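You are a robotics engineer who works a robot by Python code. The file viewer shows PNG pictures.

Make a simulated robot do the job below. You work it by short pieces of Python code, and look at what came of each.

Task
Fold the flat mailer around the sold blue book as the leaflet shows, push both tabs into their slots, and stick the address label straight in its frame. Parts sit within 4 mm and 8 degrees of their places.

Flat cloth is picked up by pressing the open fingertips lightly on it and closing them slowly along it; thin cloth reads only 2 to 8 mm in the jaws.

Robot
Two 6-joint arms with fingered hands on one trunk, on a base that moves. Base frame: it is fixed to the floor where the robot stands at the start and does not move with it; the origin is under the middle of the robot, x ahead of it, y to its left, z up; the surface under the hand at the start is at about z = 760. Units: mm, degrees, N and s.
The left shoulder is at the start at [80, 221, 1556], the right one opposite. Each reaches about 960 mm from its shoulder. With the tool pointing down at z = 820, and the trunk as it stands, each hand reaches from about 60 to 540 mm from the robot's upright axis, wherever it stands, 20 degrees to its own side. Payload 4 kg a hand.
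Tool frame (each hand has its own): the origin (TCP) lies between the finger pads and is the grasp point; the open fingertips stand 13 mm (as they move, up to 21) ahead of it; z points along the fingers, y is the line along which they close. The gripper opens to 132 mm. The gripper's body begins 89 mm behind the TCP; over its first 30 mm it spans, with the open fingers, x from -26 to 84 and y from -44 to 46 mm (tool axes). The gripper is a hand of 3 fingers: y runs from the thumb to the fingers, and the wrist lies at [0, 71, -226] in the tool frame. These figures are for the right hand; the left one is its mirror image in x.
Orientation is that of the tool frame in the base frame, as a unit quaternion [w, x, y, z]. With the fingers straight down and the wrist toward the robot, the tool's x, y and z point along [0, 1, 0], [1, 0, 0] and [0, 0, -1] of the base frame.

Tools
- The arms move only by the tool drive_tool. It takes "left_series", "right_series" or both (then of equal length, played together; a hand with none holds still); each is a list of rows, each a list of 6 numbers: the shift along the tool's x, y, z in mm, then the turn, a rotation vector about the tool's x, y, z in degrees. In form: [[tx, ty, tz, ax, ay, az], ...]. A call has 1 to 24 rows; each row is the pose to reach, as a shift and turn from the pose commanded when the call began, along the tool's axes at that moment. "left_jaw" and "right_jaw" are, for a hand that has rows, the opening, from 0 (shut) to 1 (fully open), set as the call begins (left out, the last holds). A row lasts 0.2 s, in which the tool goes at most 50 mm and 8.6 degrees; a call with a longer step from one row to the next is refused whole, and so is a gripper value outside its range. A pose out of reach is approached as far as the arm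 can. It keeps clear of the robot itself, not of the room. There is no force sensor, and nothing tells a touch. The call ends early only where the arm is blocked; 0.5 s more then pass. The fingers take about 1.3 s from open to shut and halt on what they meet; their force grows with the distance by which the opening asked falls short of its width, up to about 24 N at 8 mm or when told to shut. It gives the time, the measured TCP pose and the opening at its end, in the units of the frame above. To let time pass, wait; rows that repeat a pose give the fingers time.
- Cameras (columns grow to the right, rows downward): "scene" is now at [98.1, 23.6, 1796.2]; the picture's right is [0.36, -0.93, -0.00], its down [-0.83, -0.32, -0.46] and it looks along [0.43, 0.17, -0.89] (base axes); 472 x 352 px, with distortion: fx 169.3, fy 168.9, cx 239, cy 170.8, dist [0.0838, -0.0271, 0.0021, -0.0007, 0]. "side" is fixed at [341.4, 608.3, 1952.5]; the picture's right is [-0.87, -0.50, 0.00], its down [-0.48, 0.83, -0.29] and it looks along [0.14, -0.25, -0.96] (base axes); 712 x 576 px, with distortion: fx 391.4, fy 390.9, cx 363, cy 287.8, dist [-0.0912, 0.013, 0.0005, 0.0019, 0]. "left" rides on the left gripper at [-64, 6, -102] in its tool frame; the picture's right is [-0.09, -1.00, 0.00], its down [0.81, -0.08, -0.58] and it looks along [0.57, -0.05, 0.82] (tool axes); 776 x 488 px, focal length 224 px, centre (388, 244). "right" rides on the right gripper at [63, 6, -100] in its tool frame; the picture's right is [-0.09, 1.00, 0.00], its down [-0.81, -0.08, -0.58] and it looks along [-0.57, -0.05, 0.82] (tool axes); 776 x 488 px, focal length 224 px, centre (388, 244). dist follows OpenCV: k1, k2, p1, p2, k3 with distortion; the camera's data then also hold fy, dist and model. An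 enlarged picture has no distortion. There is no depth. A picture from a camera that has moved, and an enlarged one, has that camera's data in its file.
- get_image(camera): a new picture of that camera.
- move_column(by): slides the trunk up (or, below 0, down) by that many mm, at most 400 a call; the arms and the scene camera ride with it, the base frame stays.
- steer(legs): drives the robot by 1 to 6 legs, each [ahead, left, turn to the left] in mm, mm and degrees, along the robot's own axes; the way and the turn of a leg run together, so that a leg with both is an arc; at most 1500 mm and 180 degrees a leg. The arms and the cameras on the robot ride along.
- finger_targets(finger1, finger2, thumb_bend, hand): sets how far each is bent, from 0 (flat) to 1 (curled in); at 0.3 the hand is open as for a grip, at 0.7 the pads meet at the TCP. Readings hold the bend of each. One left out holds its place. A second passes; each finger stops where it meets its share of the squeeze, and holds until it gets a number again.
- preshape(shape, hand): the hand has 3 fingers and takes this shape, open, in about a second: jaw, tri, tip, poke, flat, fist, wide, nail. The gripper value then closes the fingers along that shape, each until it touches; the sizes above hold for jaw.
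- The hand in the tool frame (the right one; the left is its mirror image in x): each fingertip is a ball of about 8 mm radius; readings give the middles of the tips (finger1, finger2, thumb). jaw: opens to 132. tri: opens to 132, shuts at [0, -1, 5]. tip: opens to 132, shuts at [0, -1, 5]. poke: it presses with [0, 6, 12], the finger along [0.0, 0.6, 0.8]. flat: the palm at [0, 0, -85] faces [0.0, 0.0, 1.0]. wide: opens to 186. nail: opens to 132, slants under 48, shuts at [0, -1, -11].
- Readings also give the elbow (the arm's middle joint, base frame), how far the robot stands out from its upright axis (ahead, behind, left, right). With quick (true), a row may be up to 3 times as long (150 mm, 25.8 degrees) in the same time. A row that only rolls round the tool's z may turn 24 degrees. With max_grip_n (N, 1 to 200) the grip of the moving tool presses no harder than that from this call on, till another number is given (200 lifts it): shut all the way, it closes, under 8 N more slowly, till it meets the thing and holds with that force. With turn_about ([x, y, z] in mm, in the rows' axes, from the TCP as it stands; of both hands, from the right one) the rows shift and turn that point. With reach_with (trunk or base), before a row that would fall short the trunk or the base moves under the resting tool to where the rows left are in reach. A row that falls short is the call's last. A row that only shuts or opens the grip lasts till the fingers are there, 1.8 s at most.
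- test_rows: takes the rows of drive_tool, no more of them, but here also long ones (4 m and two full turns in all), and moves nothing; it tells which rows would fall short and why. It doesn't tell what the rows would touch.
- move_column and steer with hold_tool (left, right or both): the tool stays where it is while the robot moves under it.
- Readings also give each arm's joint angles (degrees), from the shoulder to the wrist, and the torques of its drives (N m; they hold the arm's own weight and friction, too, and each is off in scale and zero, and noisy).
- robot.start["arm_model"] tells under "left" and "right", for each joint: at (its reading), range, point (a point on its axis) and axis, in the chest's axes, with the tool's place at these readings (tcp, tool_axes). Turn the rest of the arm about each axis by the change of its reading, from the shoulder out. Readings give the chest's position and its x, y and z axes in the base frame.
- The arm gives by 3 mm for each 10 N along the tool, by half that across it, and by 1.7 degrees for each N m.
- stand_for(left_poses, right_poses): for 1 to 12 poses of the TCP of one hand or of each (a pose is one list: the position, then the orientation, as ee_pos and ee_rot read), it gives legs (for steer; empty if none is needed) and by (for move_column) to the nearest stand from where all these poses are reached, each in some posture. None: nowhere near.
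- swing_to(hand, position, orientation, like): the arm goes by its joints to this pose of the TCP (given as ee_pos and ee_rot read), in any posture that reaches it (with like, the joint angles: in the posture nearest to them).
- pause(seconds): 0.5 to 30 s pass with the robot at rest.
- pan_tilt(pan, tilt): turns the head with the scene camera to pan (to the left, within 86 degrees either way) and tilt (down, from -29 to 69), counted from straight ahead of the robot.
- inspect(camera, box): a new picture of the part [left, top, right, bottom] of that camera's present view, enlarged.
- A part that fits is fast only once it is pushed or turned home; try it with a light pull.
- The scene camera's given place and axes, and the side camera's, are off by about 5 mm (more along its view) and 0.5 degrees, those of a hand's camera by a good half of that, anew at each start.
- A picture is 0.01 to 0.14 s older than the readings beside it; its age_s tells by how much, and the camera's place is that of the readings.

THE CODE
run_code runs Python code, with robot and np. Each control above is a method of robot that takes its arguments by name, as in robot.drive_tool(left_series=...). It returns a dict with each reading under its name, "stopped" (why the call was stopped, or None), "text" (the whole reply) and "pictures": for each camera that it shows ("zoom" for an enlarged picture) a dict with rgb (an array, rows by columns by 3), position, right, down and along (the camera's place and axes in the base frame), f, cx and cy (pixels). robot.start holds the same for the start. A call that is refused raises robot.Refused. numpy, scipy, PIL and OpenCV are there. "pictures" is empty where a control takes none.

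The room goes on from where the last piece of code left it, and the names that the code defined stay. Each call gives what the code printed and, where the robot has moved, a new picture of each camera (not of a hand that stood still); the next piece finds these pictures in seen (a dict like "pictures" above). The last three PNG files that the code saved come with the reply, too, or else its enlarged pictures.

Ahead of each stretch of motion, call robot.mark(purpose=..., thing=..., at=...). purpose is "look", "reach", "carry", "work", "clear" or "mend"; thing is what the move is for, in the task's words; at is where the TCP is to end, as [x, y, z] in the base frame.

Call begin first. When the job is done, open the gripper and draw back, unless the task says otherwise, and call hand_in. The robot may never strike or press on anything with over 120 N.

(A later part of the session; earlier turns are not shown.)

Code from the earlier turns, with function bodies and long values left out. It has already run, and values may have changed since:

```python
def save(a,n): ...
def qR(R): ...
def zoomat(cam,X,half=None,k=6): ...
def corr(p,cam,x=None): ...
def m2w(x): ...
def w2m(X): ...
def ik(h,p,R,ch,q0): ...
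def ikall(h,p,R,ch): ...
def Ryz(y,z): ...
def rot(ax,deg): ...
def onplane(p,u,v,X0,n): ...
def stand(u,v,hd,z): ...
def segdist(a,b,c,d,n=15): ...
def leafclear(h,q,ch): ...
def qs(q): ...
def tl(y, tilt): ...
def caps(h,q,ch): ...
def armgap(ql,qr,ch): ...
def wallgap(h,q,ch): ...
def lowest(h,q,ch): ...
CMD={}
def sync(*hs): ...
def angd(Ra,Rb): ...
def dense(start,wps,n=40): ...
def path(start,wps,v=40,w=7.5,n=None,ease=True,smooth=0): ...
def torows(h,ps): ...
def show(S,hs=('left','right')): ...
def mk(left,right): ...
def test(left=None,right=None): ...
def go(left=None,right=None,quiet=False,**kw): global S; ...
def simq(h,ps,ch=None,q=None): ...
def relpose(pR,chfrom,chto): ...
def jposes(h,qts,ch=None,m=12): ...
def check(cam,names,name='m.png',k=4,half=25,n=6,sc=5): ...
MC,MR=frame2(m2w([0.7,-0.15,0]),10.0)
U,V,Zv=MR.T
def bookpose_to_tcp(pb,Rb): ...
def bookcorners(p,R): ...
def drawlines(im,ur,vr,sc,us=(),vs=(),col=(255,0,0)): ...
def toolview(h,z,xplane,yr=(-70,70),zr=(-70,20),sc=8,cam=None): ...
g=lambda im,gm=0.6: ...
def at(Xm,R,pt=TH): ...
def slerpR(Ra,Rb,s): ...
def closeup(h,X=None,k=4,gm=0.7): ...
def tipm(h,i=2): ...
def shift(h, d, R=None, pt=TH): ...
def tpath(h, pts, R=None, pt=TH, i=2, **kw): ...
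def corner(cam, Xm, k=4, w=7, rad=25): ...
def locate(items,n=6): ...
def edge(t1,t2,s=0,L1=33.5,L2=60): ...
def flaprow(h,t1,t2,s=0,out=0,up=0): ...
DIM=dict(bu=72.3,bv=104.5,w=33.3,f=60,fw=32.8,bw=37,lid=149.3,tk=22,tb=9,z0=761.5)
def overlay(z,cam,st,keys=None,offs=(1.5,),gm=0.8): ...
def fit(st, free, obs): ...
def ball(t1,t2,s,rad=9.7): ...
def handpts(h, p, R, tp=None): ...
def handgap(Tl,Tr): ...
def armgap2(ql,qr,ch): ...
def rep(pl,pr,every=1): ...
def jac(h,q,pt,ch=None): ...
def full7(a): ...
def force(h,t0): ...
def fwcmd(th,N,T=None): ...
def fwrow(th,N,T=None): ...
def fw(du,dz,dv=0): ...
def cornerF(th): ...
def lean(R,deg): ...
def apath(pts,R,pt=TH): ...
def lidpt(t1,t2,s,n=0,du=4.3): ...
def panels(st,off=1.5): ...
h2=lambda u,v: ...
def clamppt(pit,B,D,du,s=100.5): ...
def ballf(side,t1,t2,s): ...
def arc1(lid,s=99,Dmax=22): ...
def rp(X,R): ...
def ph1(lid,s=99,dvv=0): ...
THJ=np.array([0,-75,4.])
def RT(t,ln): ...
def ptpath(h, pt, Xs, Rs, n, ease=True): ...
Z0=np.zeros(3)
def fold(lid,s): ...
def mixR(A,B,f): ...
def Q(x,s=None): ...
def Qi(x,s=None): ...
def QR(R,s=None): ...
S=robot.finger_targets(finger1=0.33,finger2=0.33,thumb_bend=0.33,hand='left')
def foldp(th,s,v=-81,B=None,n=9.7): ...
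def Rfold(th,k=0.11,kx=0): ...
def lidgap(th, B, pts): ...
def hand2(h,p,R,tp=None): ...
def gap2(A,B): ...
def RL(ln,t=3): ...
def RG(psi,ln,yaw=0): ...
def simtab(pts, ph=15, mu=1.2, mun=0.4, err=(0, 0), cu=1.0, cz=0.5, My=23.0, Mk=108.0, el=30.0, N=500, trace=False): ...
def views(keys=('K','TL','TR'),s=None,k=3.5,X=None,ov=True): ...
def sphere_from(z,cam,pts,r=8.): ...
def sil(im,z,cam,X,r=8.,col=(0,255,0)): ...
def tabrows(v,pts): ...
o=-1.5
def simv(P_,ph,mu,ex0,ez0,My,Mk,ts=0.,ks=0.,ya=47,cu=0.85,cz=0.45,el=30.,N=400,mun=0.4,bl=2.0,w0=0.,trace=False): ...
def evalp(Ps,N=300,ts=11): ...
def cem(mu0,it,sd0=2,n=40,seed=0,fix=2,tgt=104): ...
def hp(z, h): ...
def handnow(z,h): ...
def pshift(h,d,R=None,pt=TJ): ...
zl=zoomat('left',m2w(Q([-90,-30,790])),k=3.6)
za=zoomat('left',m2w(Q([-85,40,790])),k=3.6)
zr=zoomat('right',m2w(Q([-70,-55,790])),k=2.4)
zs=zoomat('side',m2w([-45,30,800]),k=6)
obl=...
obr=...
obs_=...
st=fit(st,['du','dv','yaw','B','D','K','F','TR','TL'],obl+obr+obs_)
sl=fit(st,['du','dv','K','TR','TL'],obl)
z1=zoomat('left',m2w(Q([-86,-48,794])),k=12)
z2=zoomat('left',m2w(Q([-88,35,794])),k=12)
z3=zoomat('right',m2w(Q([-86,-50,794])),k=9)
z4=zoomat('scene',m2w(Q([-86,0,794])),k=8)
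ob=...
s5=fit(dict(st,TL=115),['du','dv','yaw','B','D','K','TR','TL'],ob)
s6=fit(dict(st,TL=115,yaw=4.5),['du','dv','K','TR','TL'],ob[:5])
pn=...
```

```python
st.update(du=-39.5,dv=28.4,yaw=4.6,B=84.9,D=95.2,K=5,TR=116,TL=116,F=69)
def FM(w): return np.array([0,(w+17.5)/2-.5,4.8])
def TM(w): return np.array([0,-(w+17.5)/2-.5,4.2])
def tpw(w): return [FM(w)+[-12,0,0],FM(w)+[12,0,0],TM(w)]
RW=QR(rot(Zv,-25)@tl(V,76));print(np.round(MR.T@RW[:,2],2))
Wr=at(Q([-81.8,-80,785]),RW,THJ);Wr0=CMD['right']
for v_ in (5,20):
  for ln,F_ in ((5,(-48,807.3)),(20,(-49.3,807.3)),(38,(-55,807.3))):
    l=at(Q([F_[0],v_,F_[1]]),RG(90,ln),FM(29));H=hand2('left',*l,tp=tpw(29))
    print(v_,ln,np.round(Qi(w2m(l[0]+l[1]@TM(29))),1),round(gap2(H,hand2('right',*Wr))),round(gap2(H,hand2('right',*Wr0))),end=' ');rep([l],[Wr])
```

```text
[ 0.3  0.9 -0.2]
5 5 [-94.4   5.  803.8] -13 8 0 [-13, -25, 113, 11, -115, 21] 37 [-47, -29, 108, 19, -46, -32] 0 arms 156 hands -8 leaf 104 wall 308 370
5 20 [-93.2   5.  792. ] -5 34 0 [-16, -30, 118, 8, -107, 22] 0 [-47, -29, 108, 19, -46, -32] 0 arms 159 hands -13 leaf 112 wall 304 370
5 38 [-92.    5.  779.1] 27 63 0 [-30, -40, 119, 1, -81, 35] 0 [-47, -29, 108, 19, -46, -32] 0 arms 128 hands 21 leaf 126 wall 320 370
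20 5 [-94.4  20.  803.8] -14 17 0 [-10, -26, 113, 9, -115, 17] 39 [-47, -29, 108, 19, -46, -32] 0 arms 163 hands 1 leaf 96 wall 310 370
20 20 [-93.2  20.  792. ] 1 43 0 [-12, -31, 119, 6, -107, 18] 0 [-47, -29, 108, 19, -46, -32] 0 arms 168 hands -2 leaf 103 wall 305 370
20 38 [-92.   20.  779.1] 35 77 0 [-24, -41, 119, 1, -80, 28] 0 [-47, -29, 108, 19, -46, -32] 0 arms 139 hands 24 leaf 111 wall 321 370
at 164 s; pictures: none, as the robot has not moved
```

```python
RPN=RG(90,40);w_=28
wl=ptpath('left',Z0,[Qi(w2m(CMD['left'][0]))*0+Q([-118,35,816]),Q([-100,68,808]),w2m(at(Q([-59,73,813]),RPN,FM(w_))[0])],[mixR(CMD['left'][1],RPN,.5),RPN,RPN],7)
wl+=[at(Q([-58,73,z]),RPN,FM(w_)) for z in (807,802,800)]
for i,l in enumerate(wl):
    ww=np.interp(i,[0,4],[85,28]);print(np.round(Qi(w2m(l[0]+l[1]@TM(ww)))).tolist(),np.round(Qi(w2m(l[0]+l[1]@FM(ww)))).tolist(),round(gap2(hand2('left',*l,tp=tpw(ww)),hand2('right',*CMD['right']))))
rep(wl,None,every=3)
HL=hand2('left',*at(Q([-57,73,807.4]),RPN,FM(22)),tp=tpw(22))
for yaw,tilt in ((-20,76),(-25,70),(-15,80)):
  for v_ in (-25,-5):
    RK=QR(rot(Zv,yaw)@tl(V,tilt));ps=[at(Q([u,v_,z]),RK,THJ) for u,z in ((-93,815),(-93,792),(-78,778))]
    print(yaw,tilt,v_,[round(gap2(HL,hand2('right',*p_))) for p_ in ps],[qs(q[0]) for q in simq('right',ps)])
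```

```text
[-132.0, -15.0, 788.0] [-62.0, -35.0, 860.0] 54
[-134.0, 4.0, 789.0] [-73.0, -11.0, 850.0] 66
[-136.0, 23.0, 790.0] [-83.0, 13.0, 841.0] 80
[-135.0, 41.0, 791.0] [-91.0, 36.0, 832.0] 97
[-120.0, 59.0, 792.0] [-86.0, 57.0, 821.0] 110
[-105.0, 70.0, 787.0] [-70.0, 70.0, 816.0] 107
[-94.0, 73.0, 784.0] [-59.0, 73.0, 813.0] 100
[-93.0, 73.0, 778.0] [-58.0, 73.0, 807.0] 102
[-93.0, 73.0, 773.0] [-58.0, 73.0, 802.0] 105
[-93.0, 73.0, 771.0] [-58.0, 73.0, 800.0] 106
0 [-67, -39, 121, -9, -88, 65] 0 [-27, -13, 102, 34, -77, -76] 0 arms 149 hands 40 leaf 143 wall 349 290
3 [-46, -50, 123, -5, -75, 48] 0 [-27, -13, 102, 34, -77, -76] 0 arms 196 hands 92 leaf 101 wall 367 290
6 [6, -45, 121, 0, -76, -1] 0 [-27, -13, 102, 34, -77, -76] 0 arms 209 hands 100 leaf 59 wall 330 290
9 [6, -44, 118, 0, -75, -1] 0 [-27, -13, 102, 34, -77, -76] 0 arms 203 hands 102 leaf 59 wall 329 290
-20 76 -25 [44, 34, 35] ['[-56, -25, 110, 14, -52, -24]', '[-56, -24, 106, 15, -48, -26]', '[-53, -22, 102, 18, -48, -30]']
-20 76 -5 [33, 25, 26] ['[-59, -22, 109, 12, -52, -20]', '[-59, -22, 104, 13, -48, -21]', '[-56, -20, 101, 15, -47, -26]']
-25 70 -25 [45, 30, 33] ['[-61, -23, 112, 5, -60, -10]', '[-61, -22, 108, 6, -56, -11]', '[-58, -20, 104, 7, -55, -14]']
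-25 70 -5 [31, 24, 24] ['[-64, -20, 110, 4, -60, -7]', '[-64, -20, 106, 4, -57, -8]', '[-61, -18, 102, 6, -55, -11]']
-15 80 -25 [47, 37, 38] ['[-50, -25, 108, 25, -50, -40]', '[-50, -24, 104, 26, -46, -42]', '[-47, -22, 100, 29, -46, -47]']
-15 80 -5 [33, 27, 28] ['[-54, -23, 107, 22, -49, -35]', '[-54, -22, 102, 23, -46, -37]', '[-51, -20, 98, 26, -45, -42]']
at 164 s; pictures: none, as the robot has not moved
```

```python
robot.mark(purpose='reach',thing='lid and front wall of the mailer',at=[float(x) for x in wl[-1][0]])
go(wl,None,left_jaw=28/186)
print([np.round(Qi(tipm('left',i)),1) for i in range(3)],S['left_bend'],Qi(tipm('right')))
zl=zoomat('left',m2w(Q([-78,55,790])),k=2.2);save(overlay(zl,'left',st,keys=['D','K','F','TL','SL'],offs=(-1.5,),gm=.5),'a.png')
```

```text
left m [-125.8   95.7  793.8] err [-2.6  0.8  4.4] ang 0.9 w 29.1 q [7, -46, 120, 0, -73, -2] tips [[-11.1, 24.4, 6.2], [11.8, 23.9, 5.0], [0.0, -22.5, 4.0]]
t 166.7 stopped None chest [162.1, 147.1, 1430.3] base [163.7, 149.7, 9.8]
[array([-58.1,  62.9, 805.1]), array([-59.3,  85.8, 805.7]), array([-95.,  74., 776.])] [0.6, 0.6, 0.62] [-21.8 -76.5 808.5]
at 167 s; pictures: scene, left, side, a.png
```

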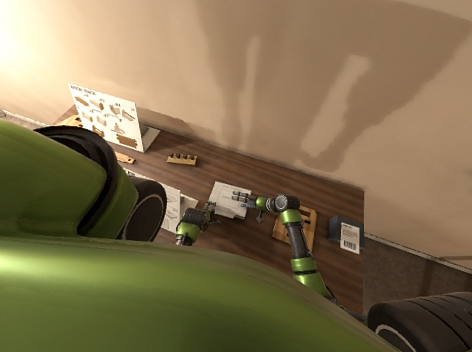

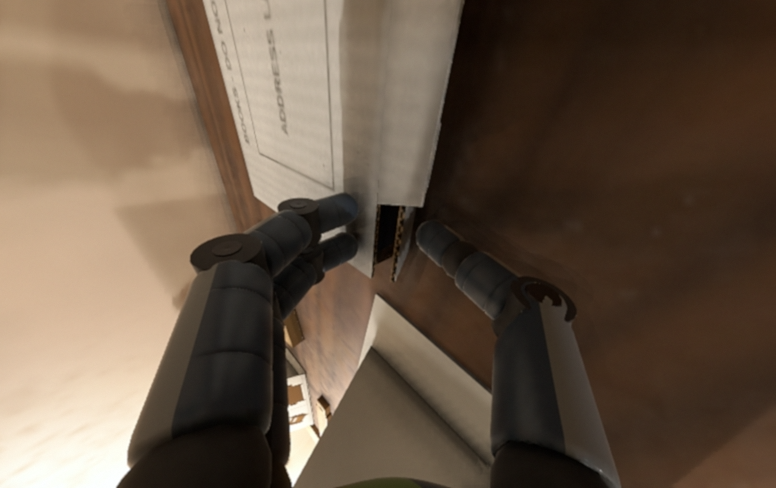

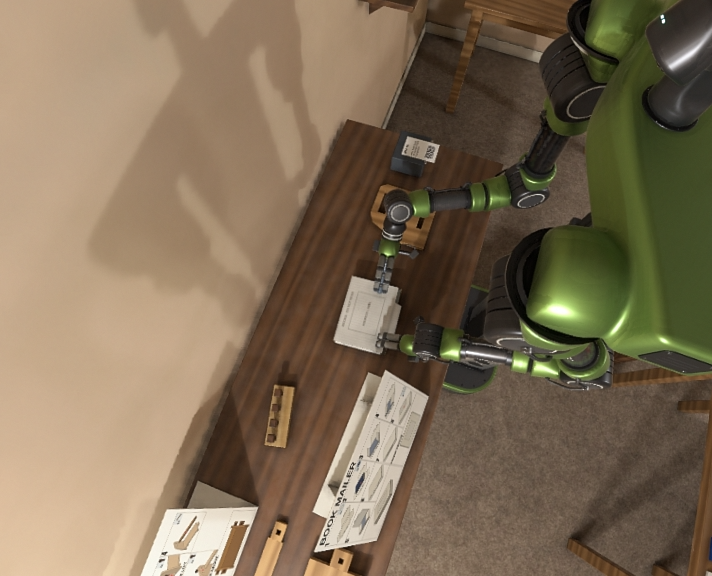

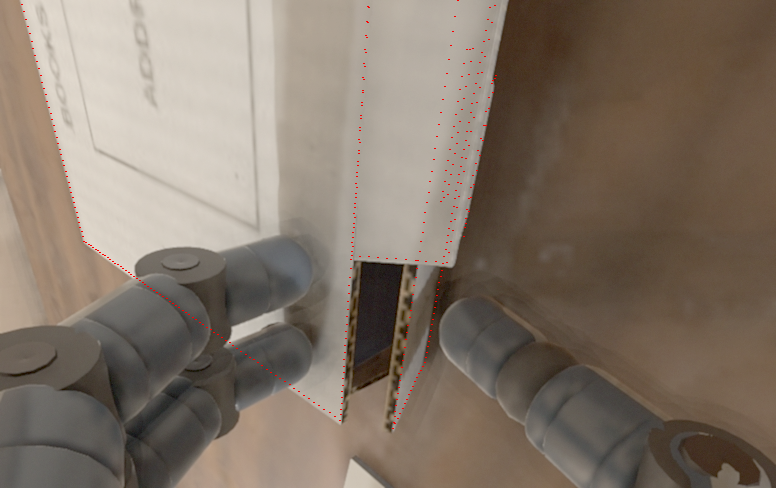

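```python
RK=QR(rot(Zv,-18)@tl(V,78))
x0=Qi(w2m(CMD['right'][0]+CMD['right'][1]@THJ));print(x0)
wr=ptpath('right',THJ,[Q([x0[0],x0[1],816]),Q([-50,-55,826]),Q([-92,-16,817])],[CMD['right'][1],mixR(CMD['right'][1],RK,.5),RK],7)
wl=[at(Q([-58,73,z]),RG(90,ln),FM(28)) for z,ln in ((799,41),(798,43),(797.5,44.5))]
robot.mark(purpose='reach',thing='tuck flap of the mailer',at=[float(x) for x in wr[-1][0]])
go(wl,wr)
T0R=np.array(S['right_joint torques'])
print([np.round(Qi(tipm('left',i)),1) for i in range(3)],Qi(tipm('right')))
robot.mark(purpose='work',thing='front wall of the mailer',at=[float(x) for x in CMD['left'][0]])
S=robot.finger_targets(thumb_bend=0.78,hand='left');show(S,['left']);print(S['left_bend'])
print([np.round(Qi(tipm('left',i)),1) for i in range(3)])
zl=zoomat('left',m2w(Q([-78,55,790])),k=2.6);zr=zoomat('right',m2w(Q([-76,-60,785])),k=2.2);zs=zoomat('side',m2w([-45,30,800]),k=6)
save(np.vstack([g(zl['rgb'],.5),g(zr['rgb'],.5)]),'a.png');save(overlay(zs,'side',st,keys=['D','F','K'],offs=(-1.5,)),'b.png')
```

```text
[-26.3 -78.6 801.6]
left m [-123.1   95.4  793.4] err [-0.8  0.4  8.1] ang 1.4 w 27.0 q [7, -47, 118, 0, -65, -2] tips [[-12.3, 23.4, 6.5], [11.9, 22.5, 5.3], [0.0, -22.5, 4.0]]
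right m [-129.7   16.8  892.1] err [-2.5  0.4  0.9] ang 0.2 w 131.2 q [-56, -24, 110, 16, -50, -27] tips [[11.8, 73.8, 4.6], [-12.3, 73.8, 4.6], [0.3, -74.4, 4.0]]
t 168.8 stopped None chest [161.7, 146.9, 1430.2] base [163.7, 149.7, 9.8]
[array([-57. ,  61.2, 805.7]), array([-58.6,  85.4, 805.9]), array([-90.8,  73.4, 774.5])] [-94.6 -15.2 818.5]
left m [-125.5   95.4  794.3] err [-3.1  0.4  9. ] ang 1.1 w 6.2 q [8, -48, 118, 0, -65, -3] tips [[-11.6, 21.3, 4.8], [11.9, 21.9, 6.2], [0.8, 5.4, -4.0]]
t 170.2 stopped None chest [160.3, 147.5, 1431.4] base [163.7, 149.7, 9.8]
[0.62, 0.61, 0.81]
[array([-61.9,  62.1, 806.2]), array([-60.6,  85.6, 805.6]), array([-79.4,  74.5, 801. ])]
at 170 s; pictures: scene, right, left, side, a.png, b.png
```

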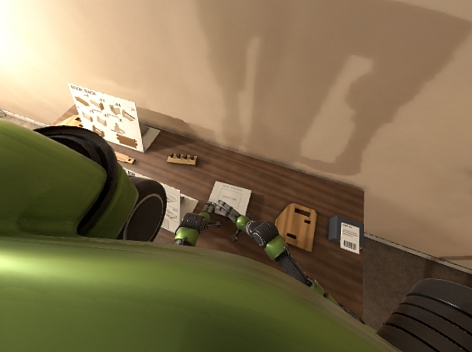

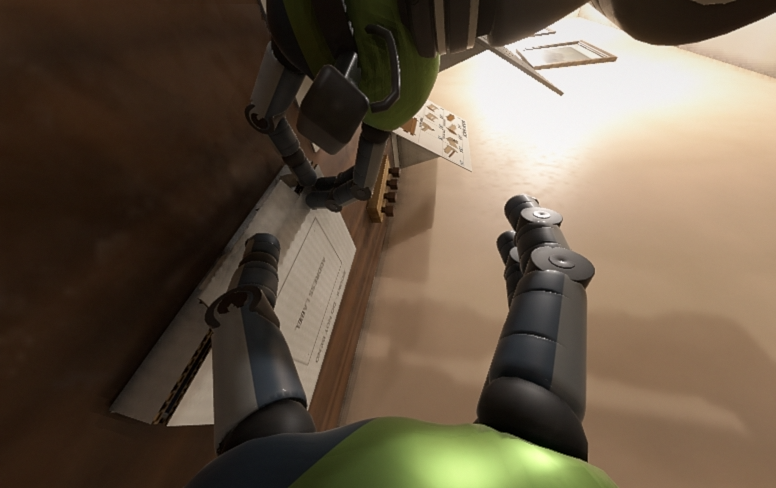

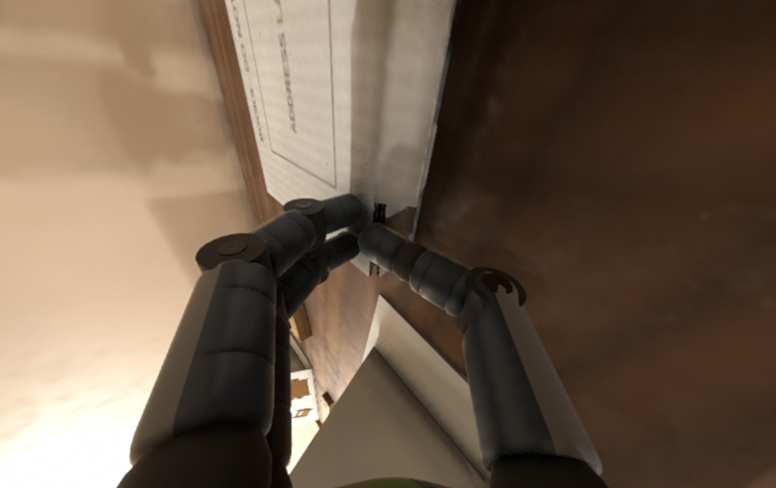

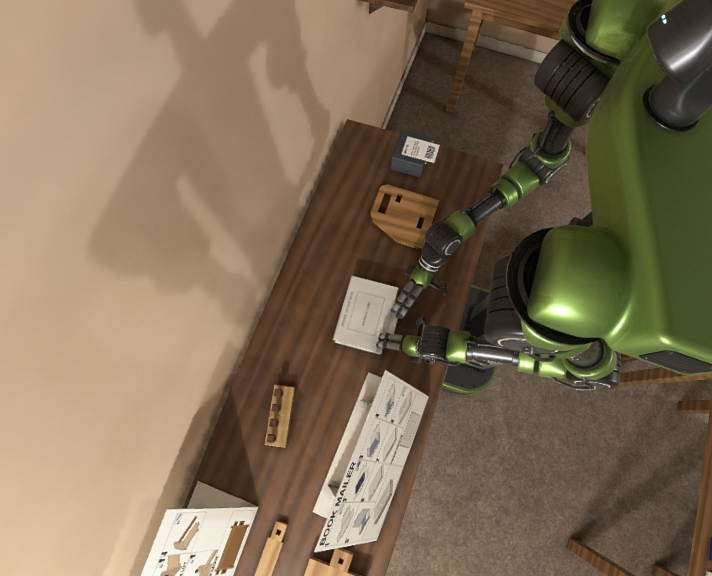

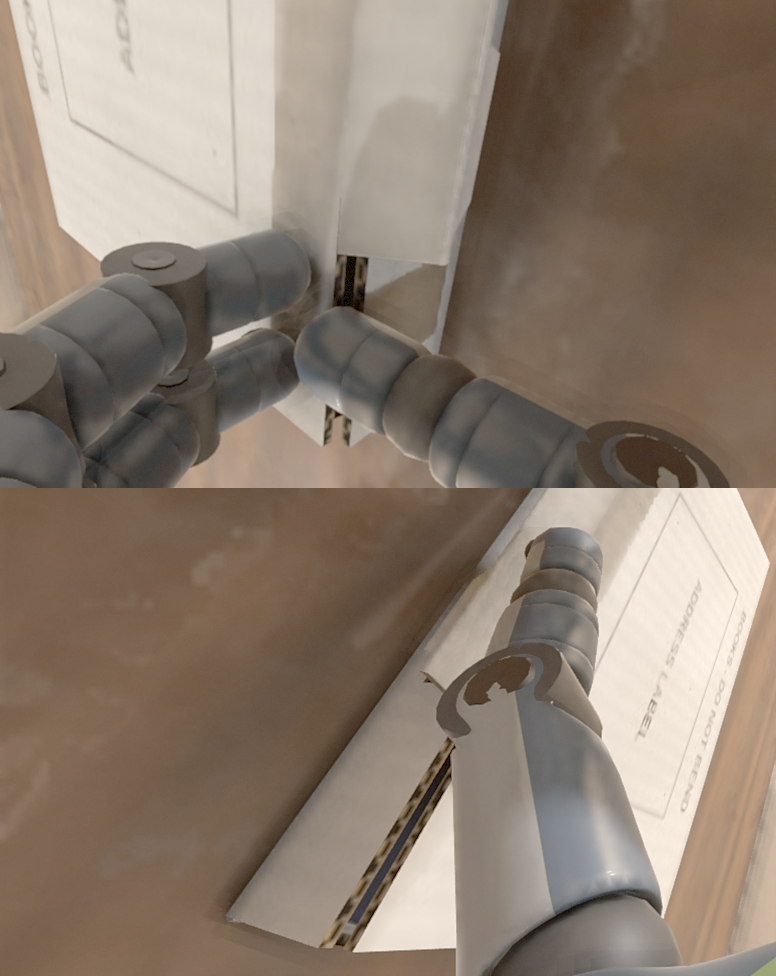

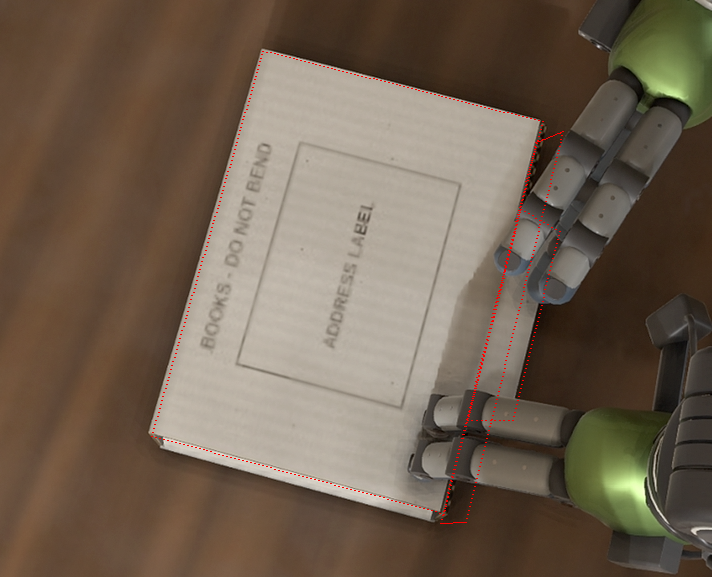

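```python
tgt=at(Q([-66,73,797.5]),RG(90,51),FM(10.5));p0,R0=CMD['left']
wl=[(p0+(tgt[0]-p0)*f,mixR(R0,tgt[1],f)) for f in (.35,.7,.9,1,1)]
go(wl,None,left_jaw=0.0)
print([np.round(Qi(tipm('left',i)),1) for i in range(3)],S['left_bend'])
zl=zoomat('left',m2w(Q([-78,55,790])),k=2.6);zr=zoomat('right',m2w(Q([-76,-60,785])),k=2.2);zs=zoomat('side',m2w([-45,30,800]),k=6)
save(np.vstack([g(zl['rgb'],.5),g(zr['rgb'],.5)]),'a.png');save(overlay(zs,'side',st,keys=['D','F','K'],offs=(-1.5,)),'b.png')
```

```text
left m [-125.1   95.4  794.7] err [-1.7  0.5  4.7] ang 0.3 w 11.1 q [10, -50, 116, 1, -56, -5] tips [[-11.7, 17.3, 4.1], [12.2, 18.6, 4.8], [0.8, 5.4, -4.0]]
t 171.9 stopped None chest [162.6, 146.1, 1432.9] base [163.7, 149.7, 9.8]
[array([-65.9,  61.9, 805.6]), array([-64.5,  85.8, 806.2]), array([-79.6,  74.4, 801.4])] [0.64, 0.64, 0.8]
at 172 s; pictures: scene, left, side, a.png, b.png
```

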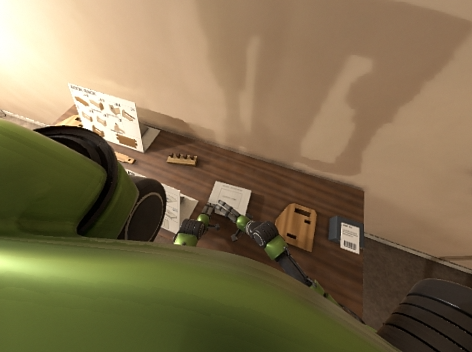

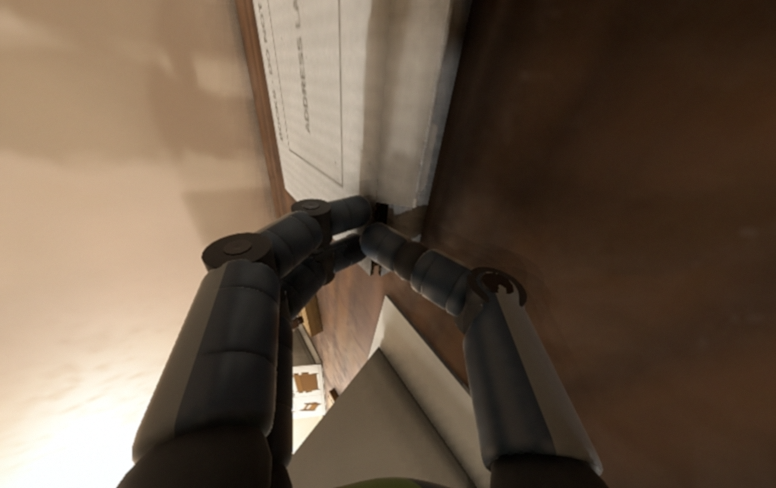

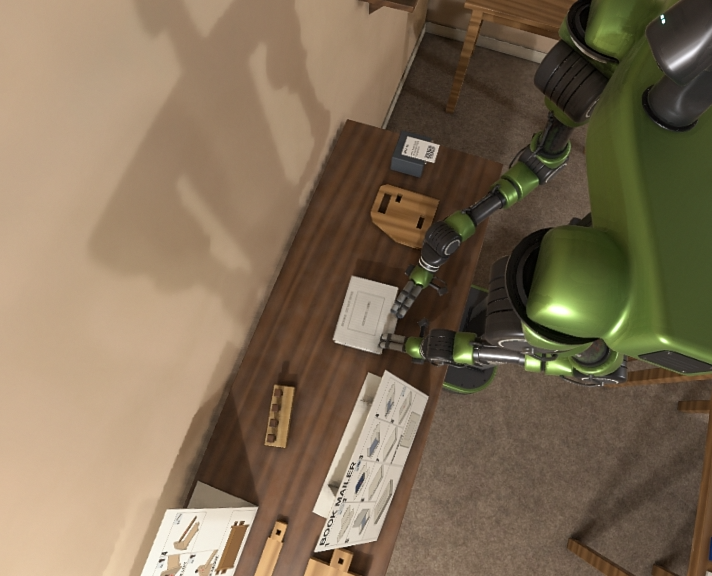

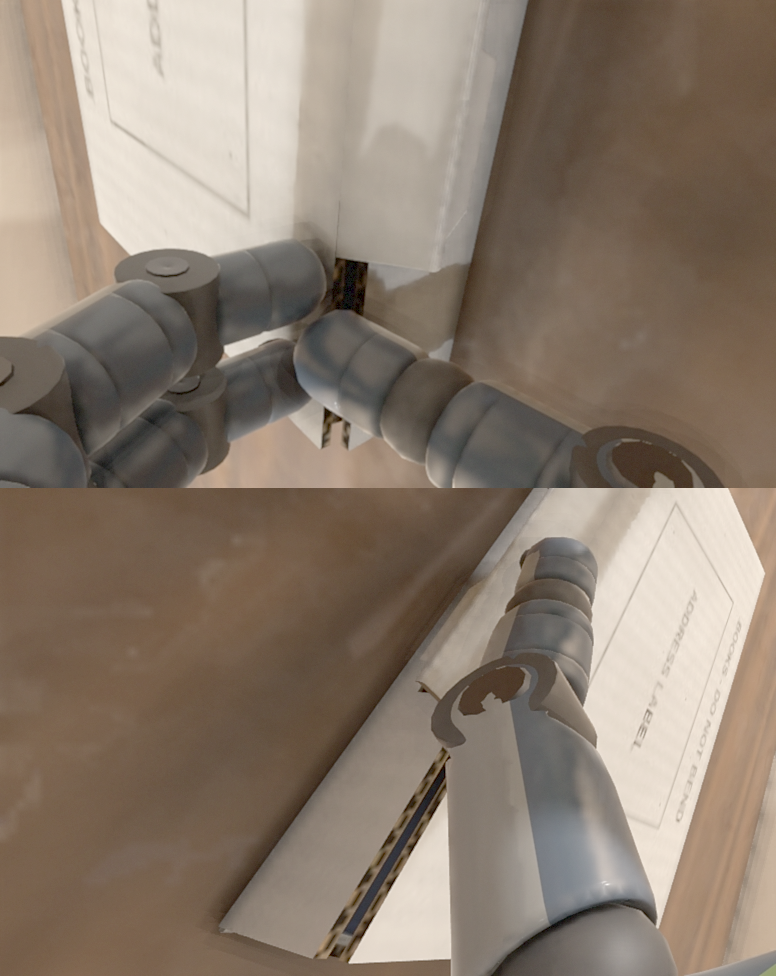

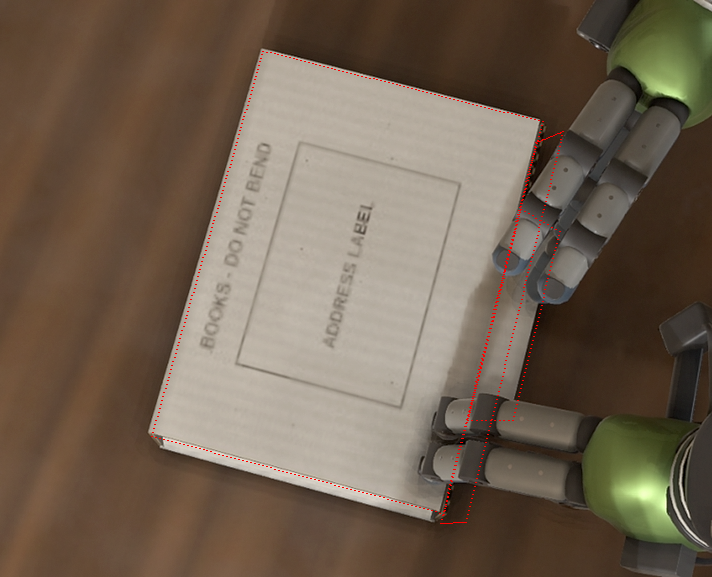

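```python
S=robot.finger_targets(thumb_bend=0.715,hand='left');show(S,['left']);print(S['left_bend'])
print([np.round(Qi(tipm('left',i)),1) for i in range(3)])
zl=zoomat('left',m2w(Q([-78,55,790])),k=3.2);zr=zoomat('right',m2w(Q([-76,-80,785])),k=3);zs=zoomat('side',m2w([-45,30,800]),k=6)
save(np.vstack([g(zl['rgb'],.5),g(zr['rgb'],.5)]),'a.png');save(overlay(zs,'side',st,keys=['D','F','K'],offs=(-1.5,)),'b.png')
```

```text
left m [-124.9   96.1  798.1] err [-1.6  1.2  8.1] ang 0.7 w 4.7 q [10, -50, 117, 1, -56, -6] tips [[-11.7, 17.3, 4.1], [11.8, 18.8, 4.8], [0.1, 3.5, -2.5]]
t 172.8 stopped None chest [160.4, 147.3, 1432.0] base [163.7, 149.7, 9.8]
[0.64, 0.64, 0.78]
[array([-65.7,  62.7, 809.1]), array([-64.3,  86.2, 809.8]), array([-79.5,  74.4, 802.4])]
at 173 s; pictures: scene, left, side, a.png, b.png
```

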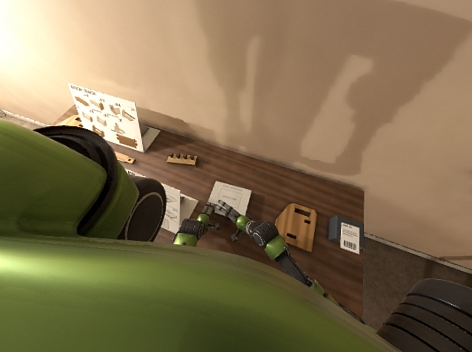

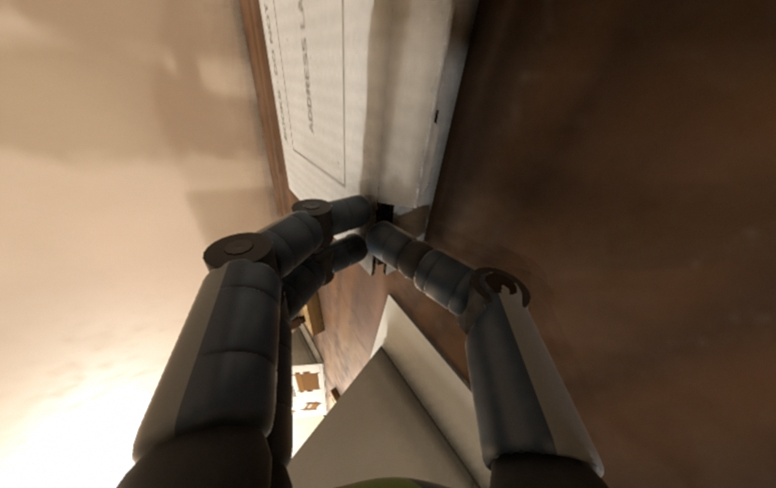

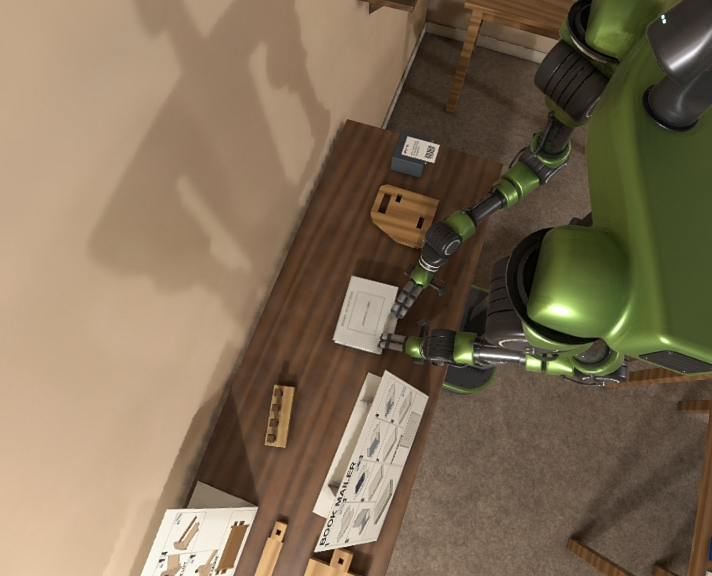

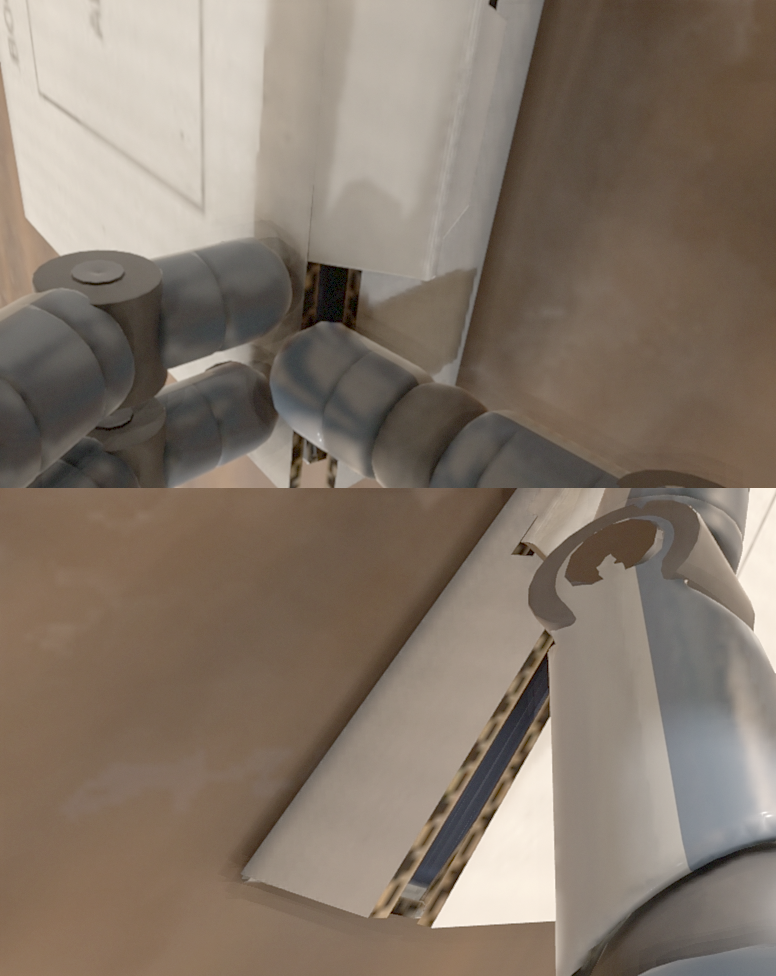

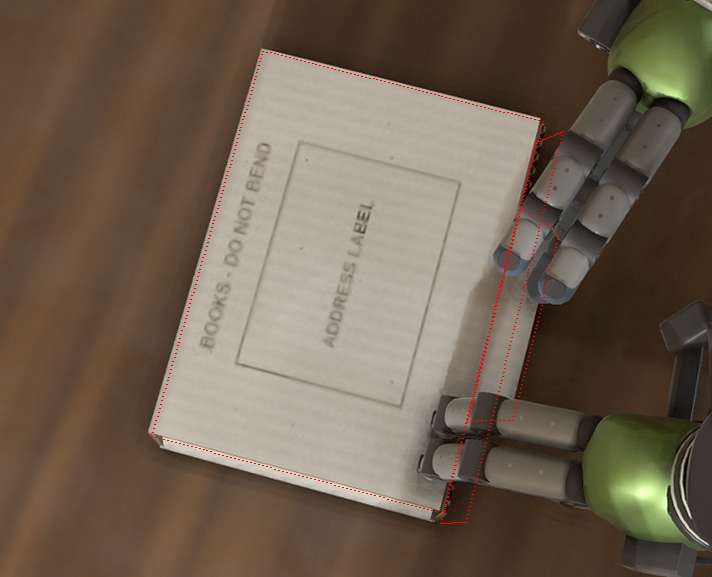

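```python
wl=[pshift('left',d) for d in ([-2,0,1.5],[-4.5,0,3],[-6.5,0,3.5],[-6.5,0,3.5],[-6.5,0,3.5],[-6.5,0,3.5])]
wr=[at(Q(x),RK,THJ) for x in ([-86,-13,819],[-72,-8,821],[-58,-3,819],[-52,0,814],[-51,0,807],[-51,0,801.5])]
print([round(gap2(hand2('left',*l),hand2('right',*r))) for l,r in zip(wl,wr)])
robot.mark(purpose='mend',thing='lid of the mailer',at=[float(x) for x in wr[-1][0]])
go(wl,wr)
print([np.round(Qi(tipm('left',i)),1) for i in range(3)],Qi(tipm('right')),force('right',T0R))
zl=zoomat('left',m2w(Q([-78,55,790])),k=3.2);zr=zoomat('right',m2w(Q([-76,-80,785])),k=2.6);zs=zoomat('side',m2w([-45,30,800]),k=6)
save(np.vstack([g(zl['rgb'],.5),g(zr['rgb'],.5)]),'a.png');save(overlay(zs,'side',dict(st,B=90.5,D=89.7),keys=['D','B','K'],offs=(-1.5,)),'b.png')
```

```text
[53, 52, 49, 47, 48, 47]
left m [-136.6   94.3  800.4] err [-6.8 -0.1  6.9] ang 0.5 w 9.9 q [10, -51, 118, 1, -56, -6] tips [[-11.7, 17.3, 4.1], [11.8, 18.8, 4.8], [-0.2, -3.7, 0.1]]
right m [-90.8  35.3 879.4] err [-3.1 -0.4  3.7] ang 0.0 w 131.3 q [-51, -18, 103, 20, -51, -33] tips [[11.8, 73.8, 4.6], [-12.3, 73.8, 4.6], [-0.5, -71.0, 5.6]]
t 174.6 stopped None chest [159.4, 146.9, 1431.6] base [163.6, 149.7, 9.8]
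[array([-77.5,  61.9, 811.4]), array([-76.1,  85.4, 812.1]), array([-93.8,  73.2, 797.4])] [-52.9   2.  808.8] [ 3.1  6.1 -8.9]
at 175 s; pictures: scene, right, left, side, a.png, b.png
```

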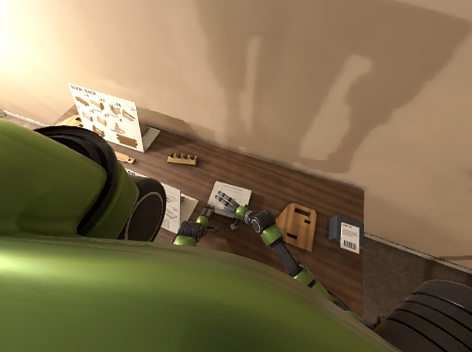

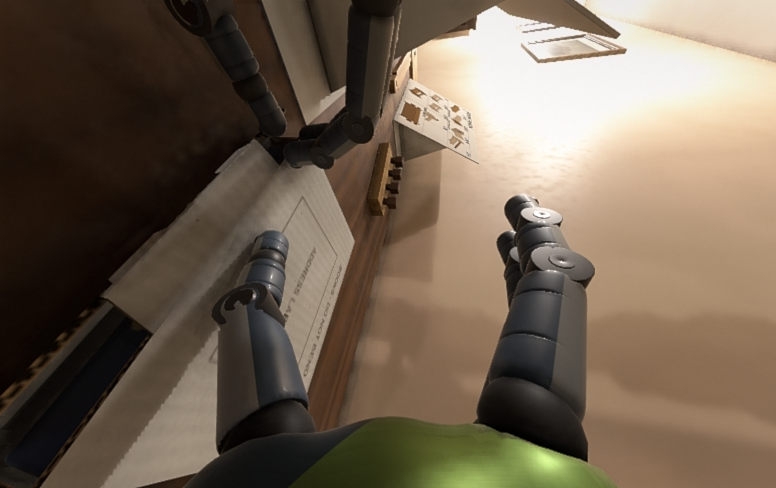

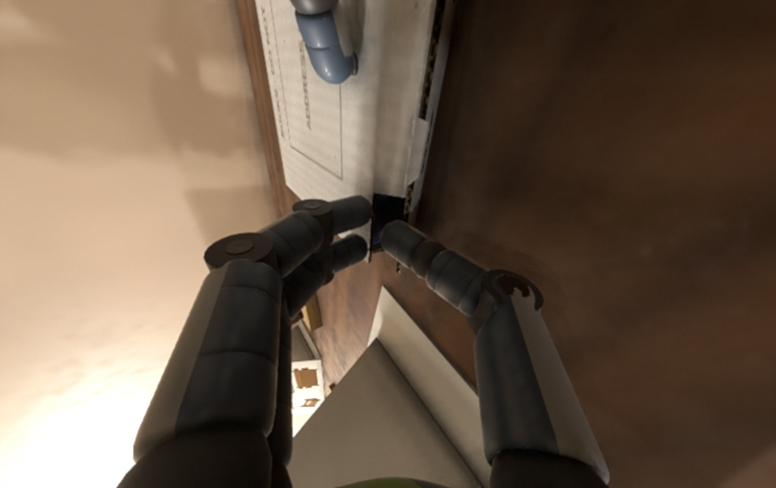

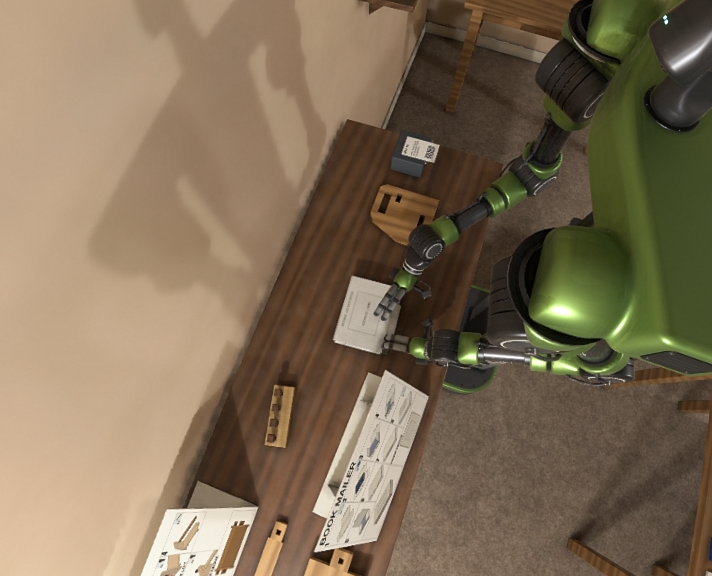

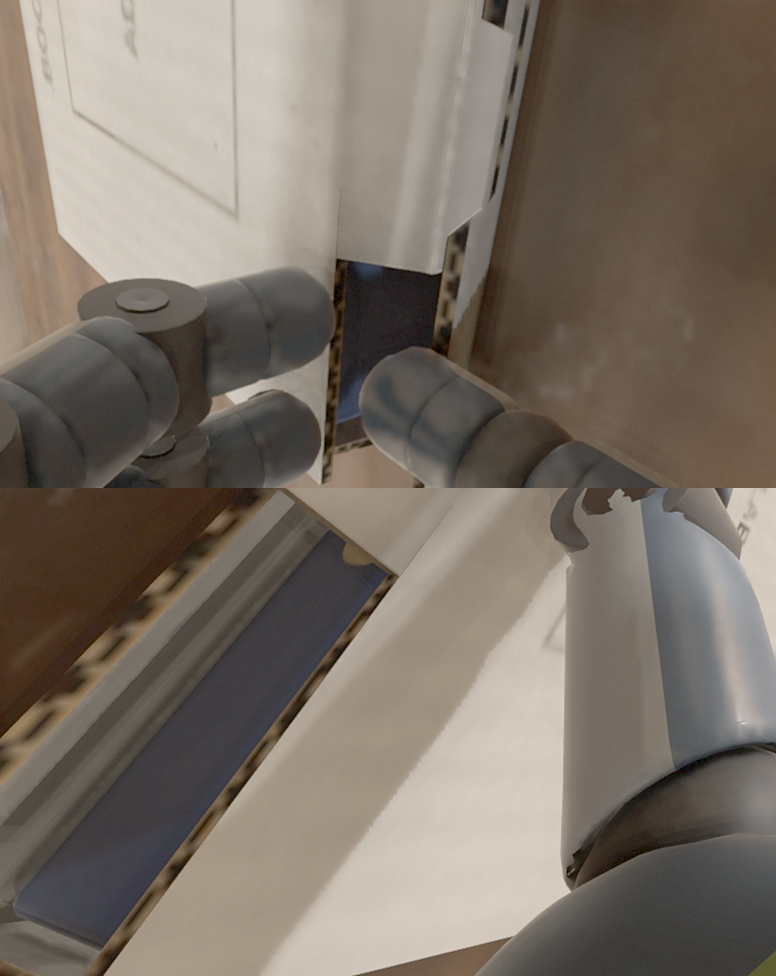

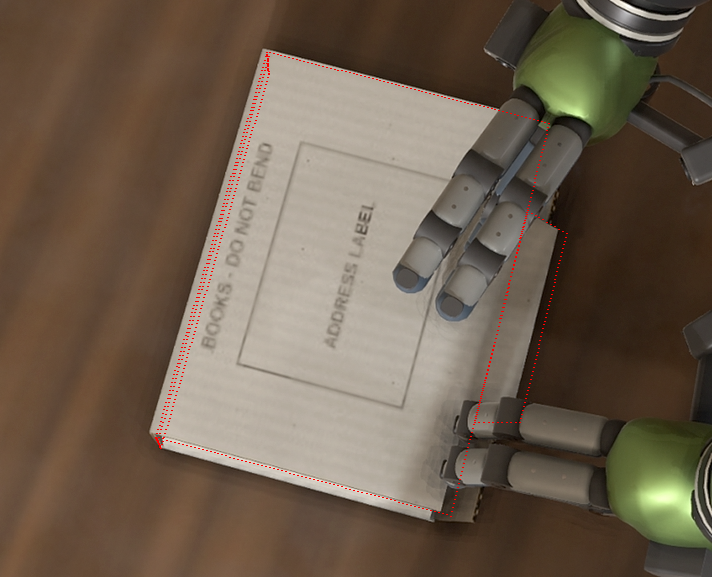

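```python
import inspect as _i
zz=views(keys=('K','TL','TR','F','D'),k=2.5,X=m2w(Q([-85,20,790])))
```

```text
at 175 s; pictures: a.png
```

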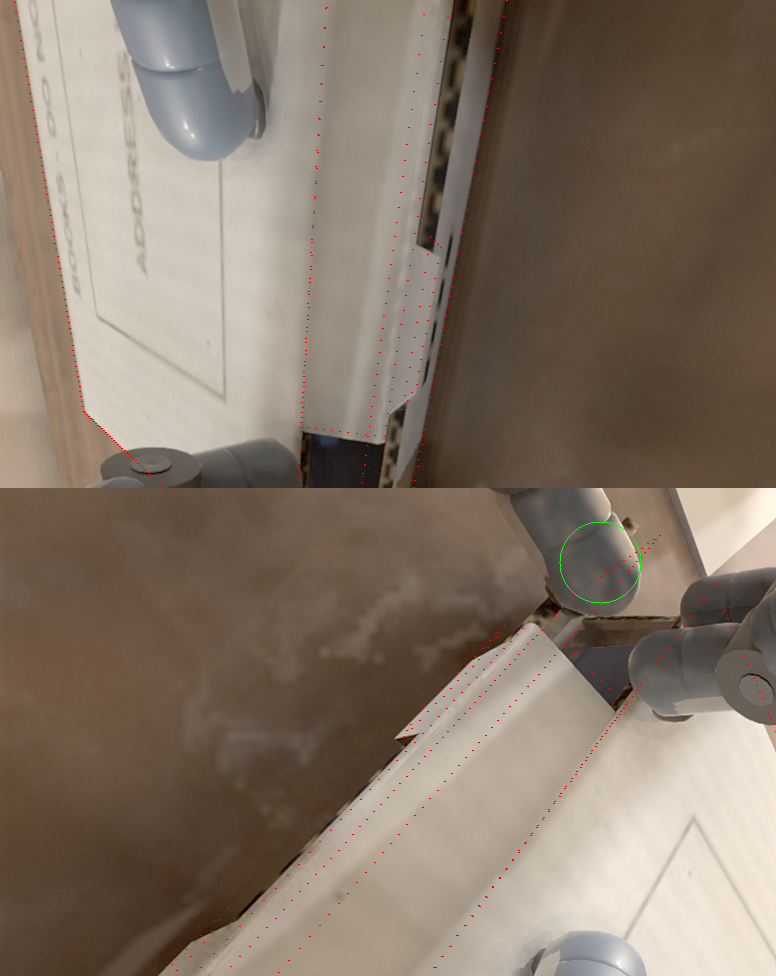

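```python
print(DIM)
p,R=CMD['left']
robot.mark(purpose='mend',thing='front wall of the mailer',at=list(map(float,pshift('left',[-3,0,15])[0])))
pl=[pshift('left',[0,0,8]),pshift('left',[-3,0,15])]
go(left=pl)
print([Qi(tipm('left',i)) for i in range(3)],Qi(tipm('right')),S['left_bend'])
T0L=np.array(S['left_joint torques'])
zz=views(keys=('K','TL','TR','F','D','SL','SR'),k=2.5,X=m2w(Q([-85,20,790])))
```

```text
{'bu': 72.3, 'bv': 104.5, 'w': 33.3, 'f': 60, 'fw': 32.8, 'bw': 37, 'lid': 149.3, 'tk': 22, 'tb': 9, 'z0': 761.5}
left m [-135.1   93.5  808.6] err [-2.3 -0.6  0.1] ang 0.3 w 14.6 q [10, -52, 120, 1, -57, -5] tips [[-11.7, 17.3, 4.1], [11.8, 18.8, 4.8], [-0.2, -10.6, 6.0]]
t 175.7 stopped None chest [162.1, 147.0, 1432.5] base [163.8, 149.7, 9.8]
[array([-76. ,  60.9, 819.5]), array([-74.6,  84.4, 820.2]), array([-92.1,  72.4, 796.6])] [-53.5   2.7 808. ] [0.65, 0.64, 0.7]
at 176 s; pictures: scene, left, side, a.png
```

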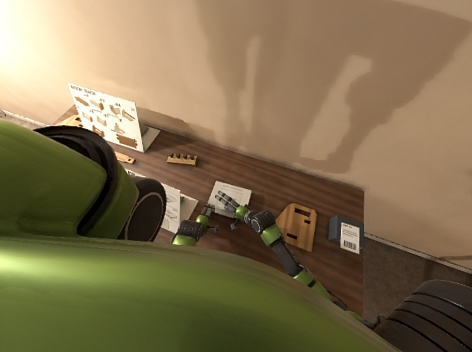

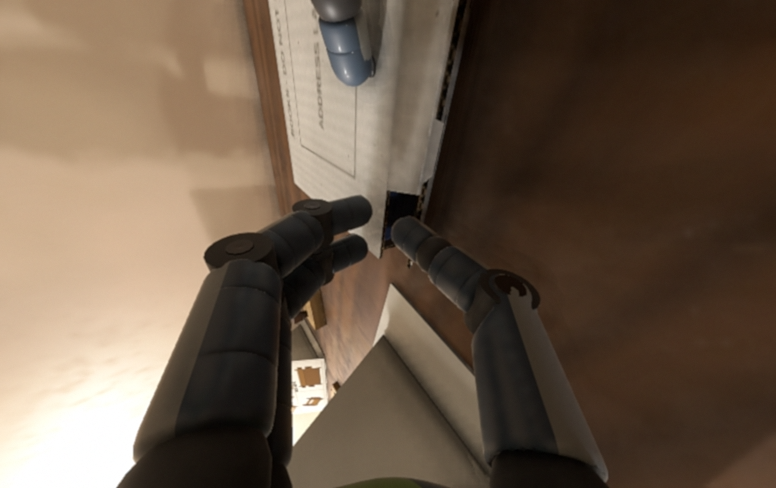

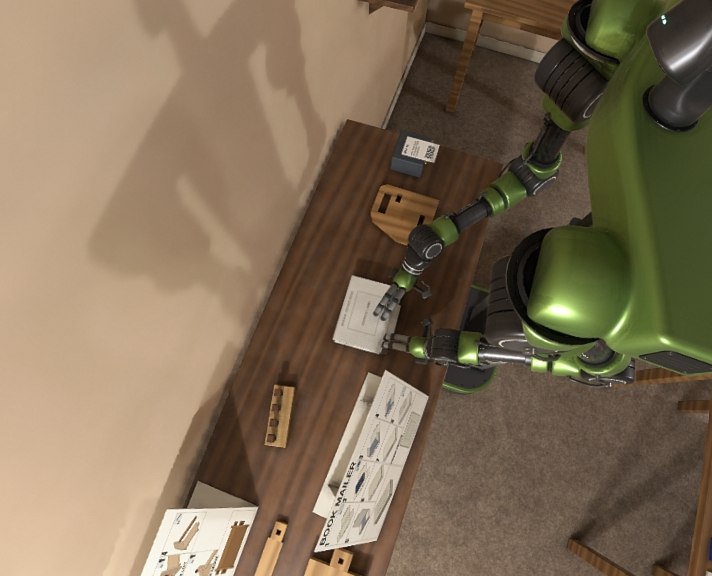

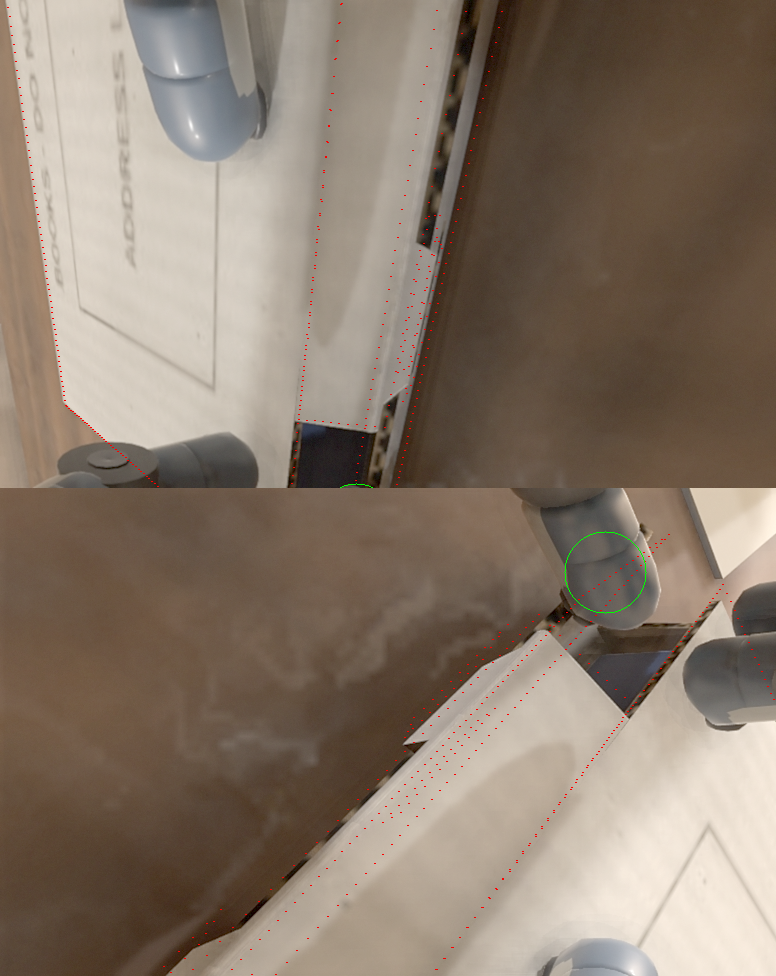

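```python
s2=dict(st,F=56)
za=zoomat('left',m2w(Q([-88,50,788])),k=5);zb=zoomat('right',m2w(Q([-88,60,790])),k=6)
save(np.vstack([overlay(za,'left',s2,keys=('K','TL','F','D','SL'),offs=(-1.5,),gm=.5),overlay(zb,'right',s2,keys=('K','TL','F','D'),offs=(-1.5,),gm=.5)]),'a.png')
zc_=zoomat('side',m2w(Q([-20,0,799])),k=5)
save(overlay(zc_,'side',s2,keys=('K','F','D'),offs=(-1.5,),gm=.9),'b.png')
```

```text
at 176 s; pictures: a.png, b.png
```

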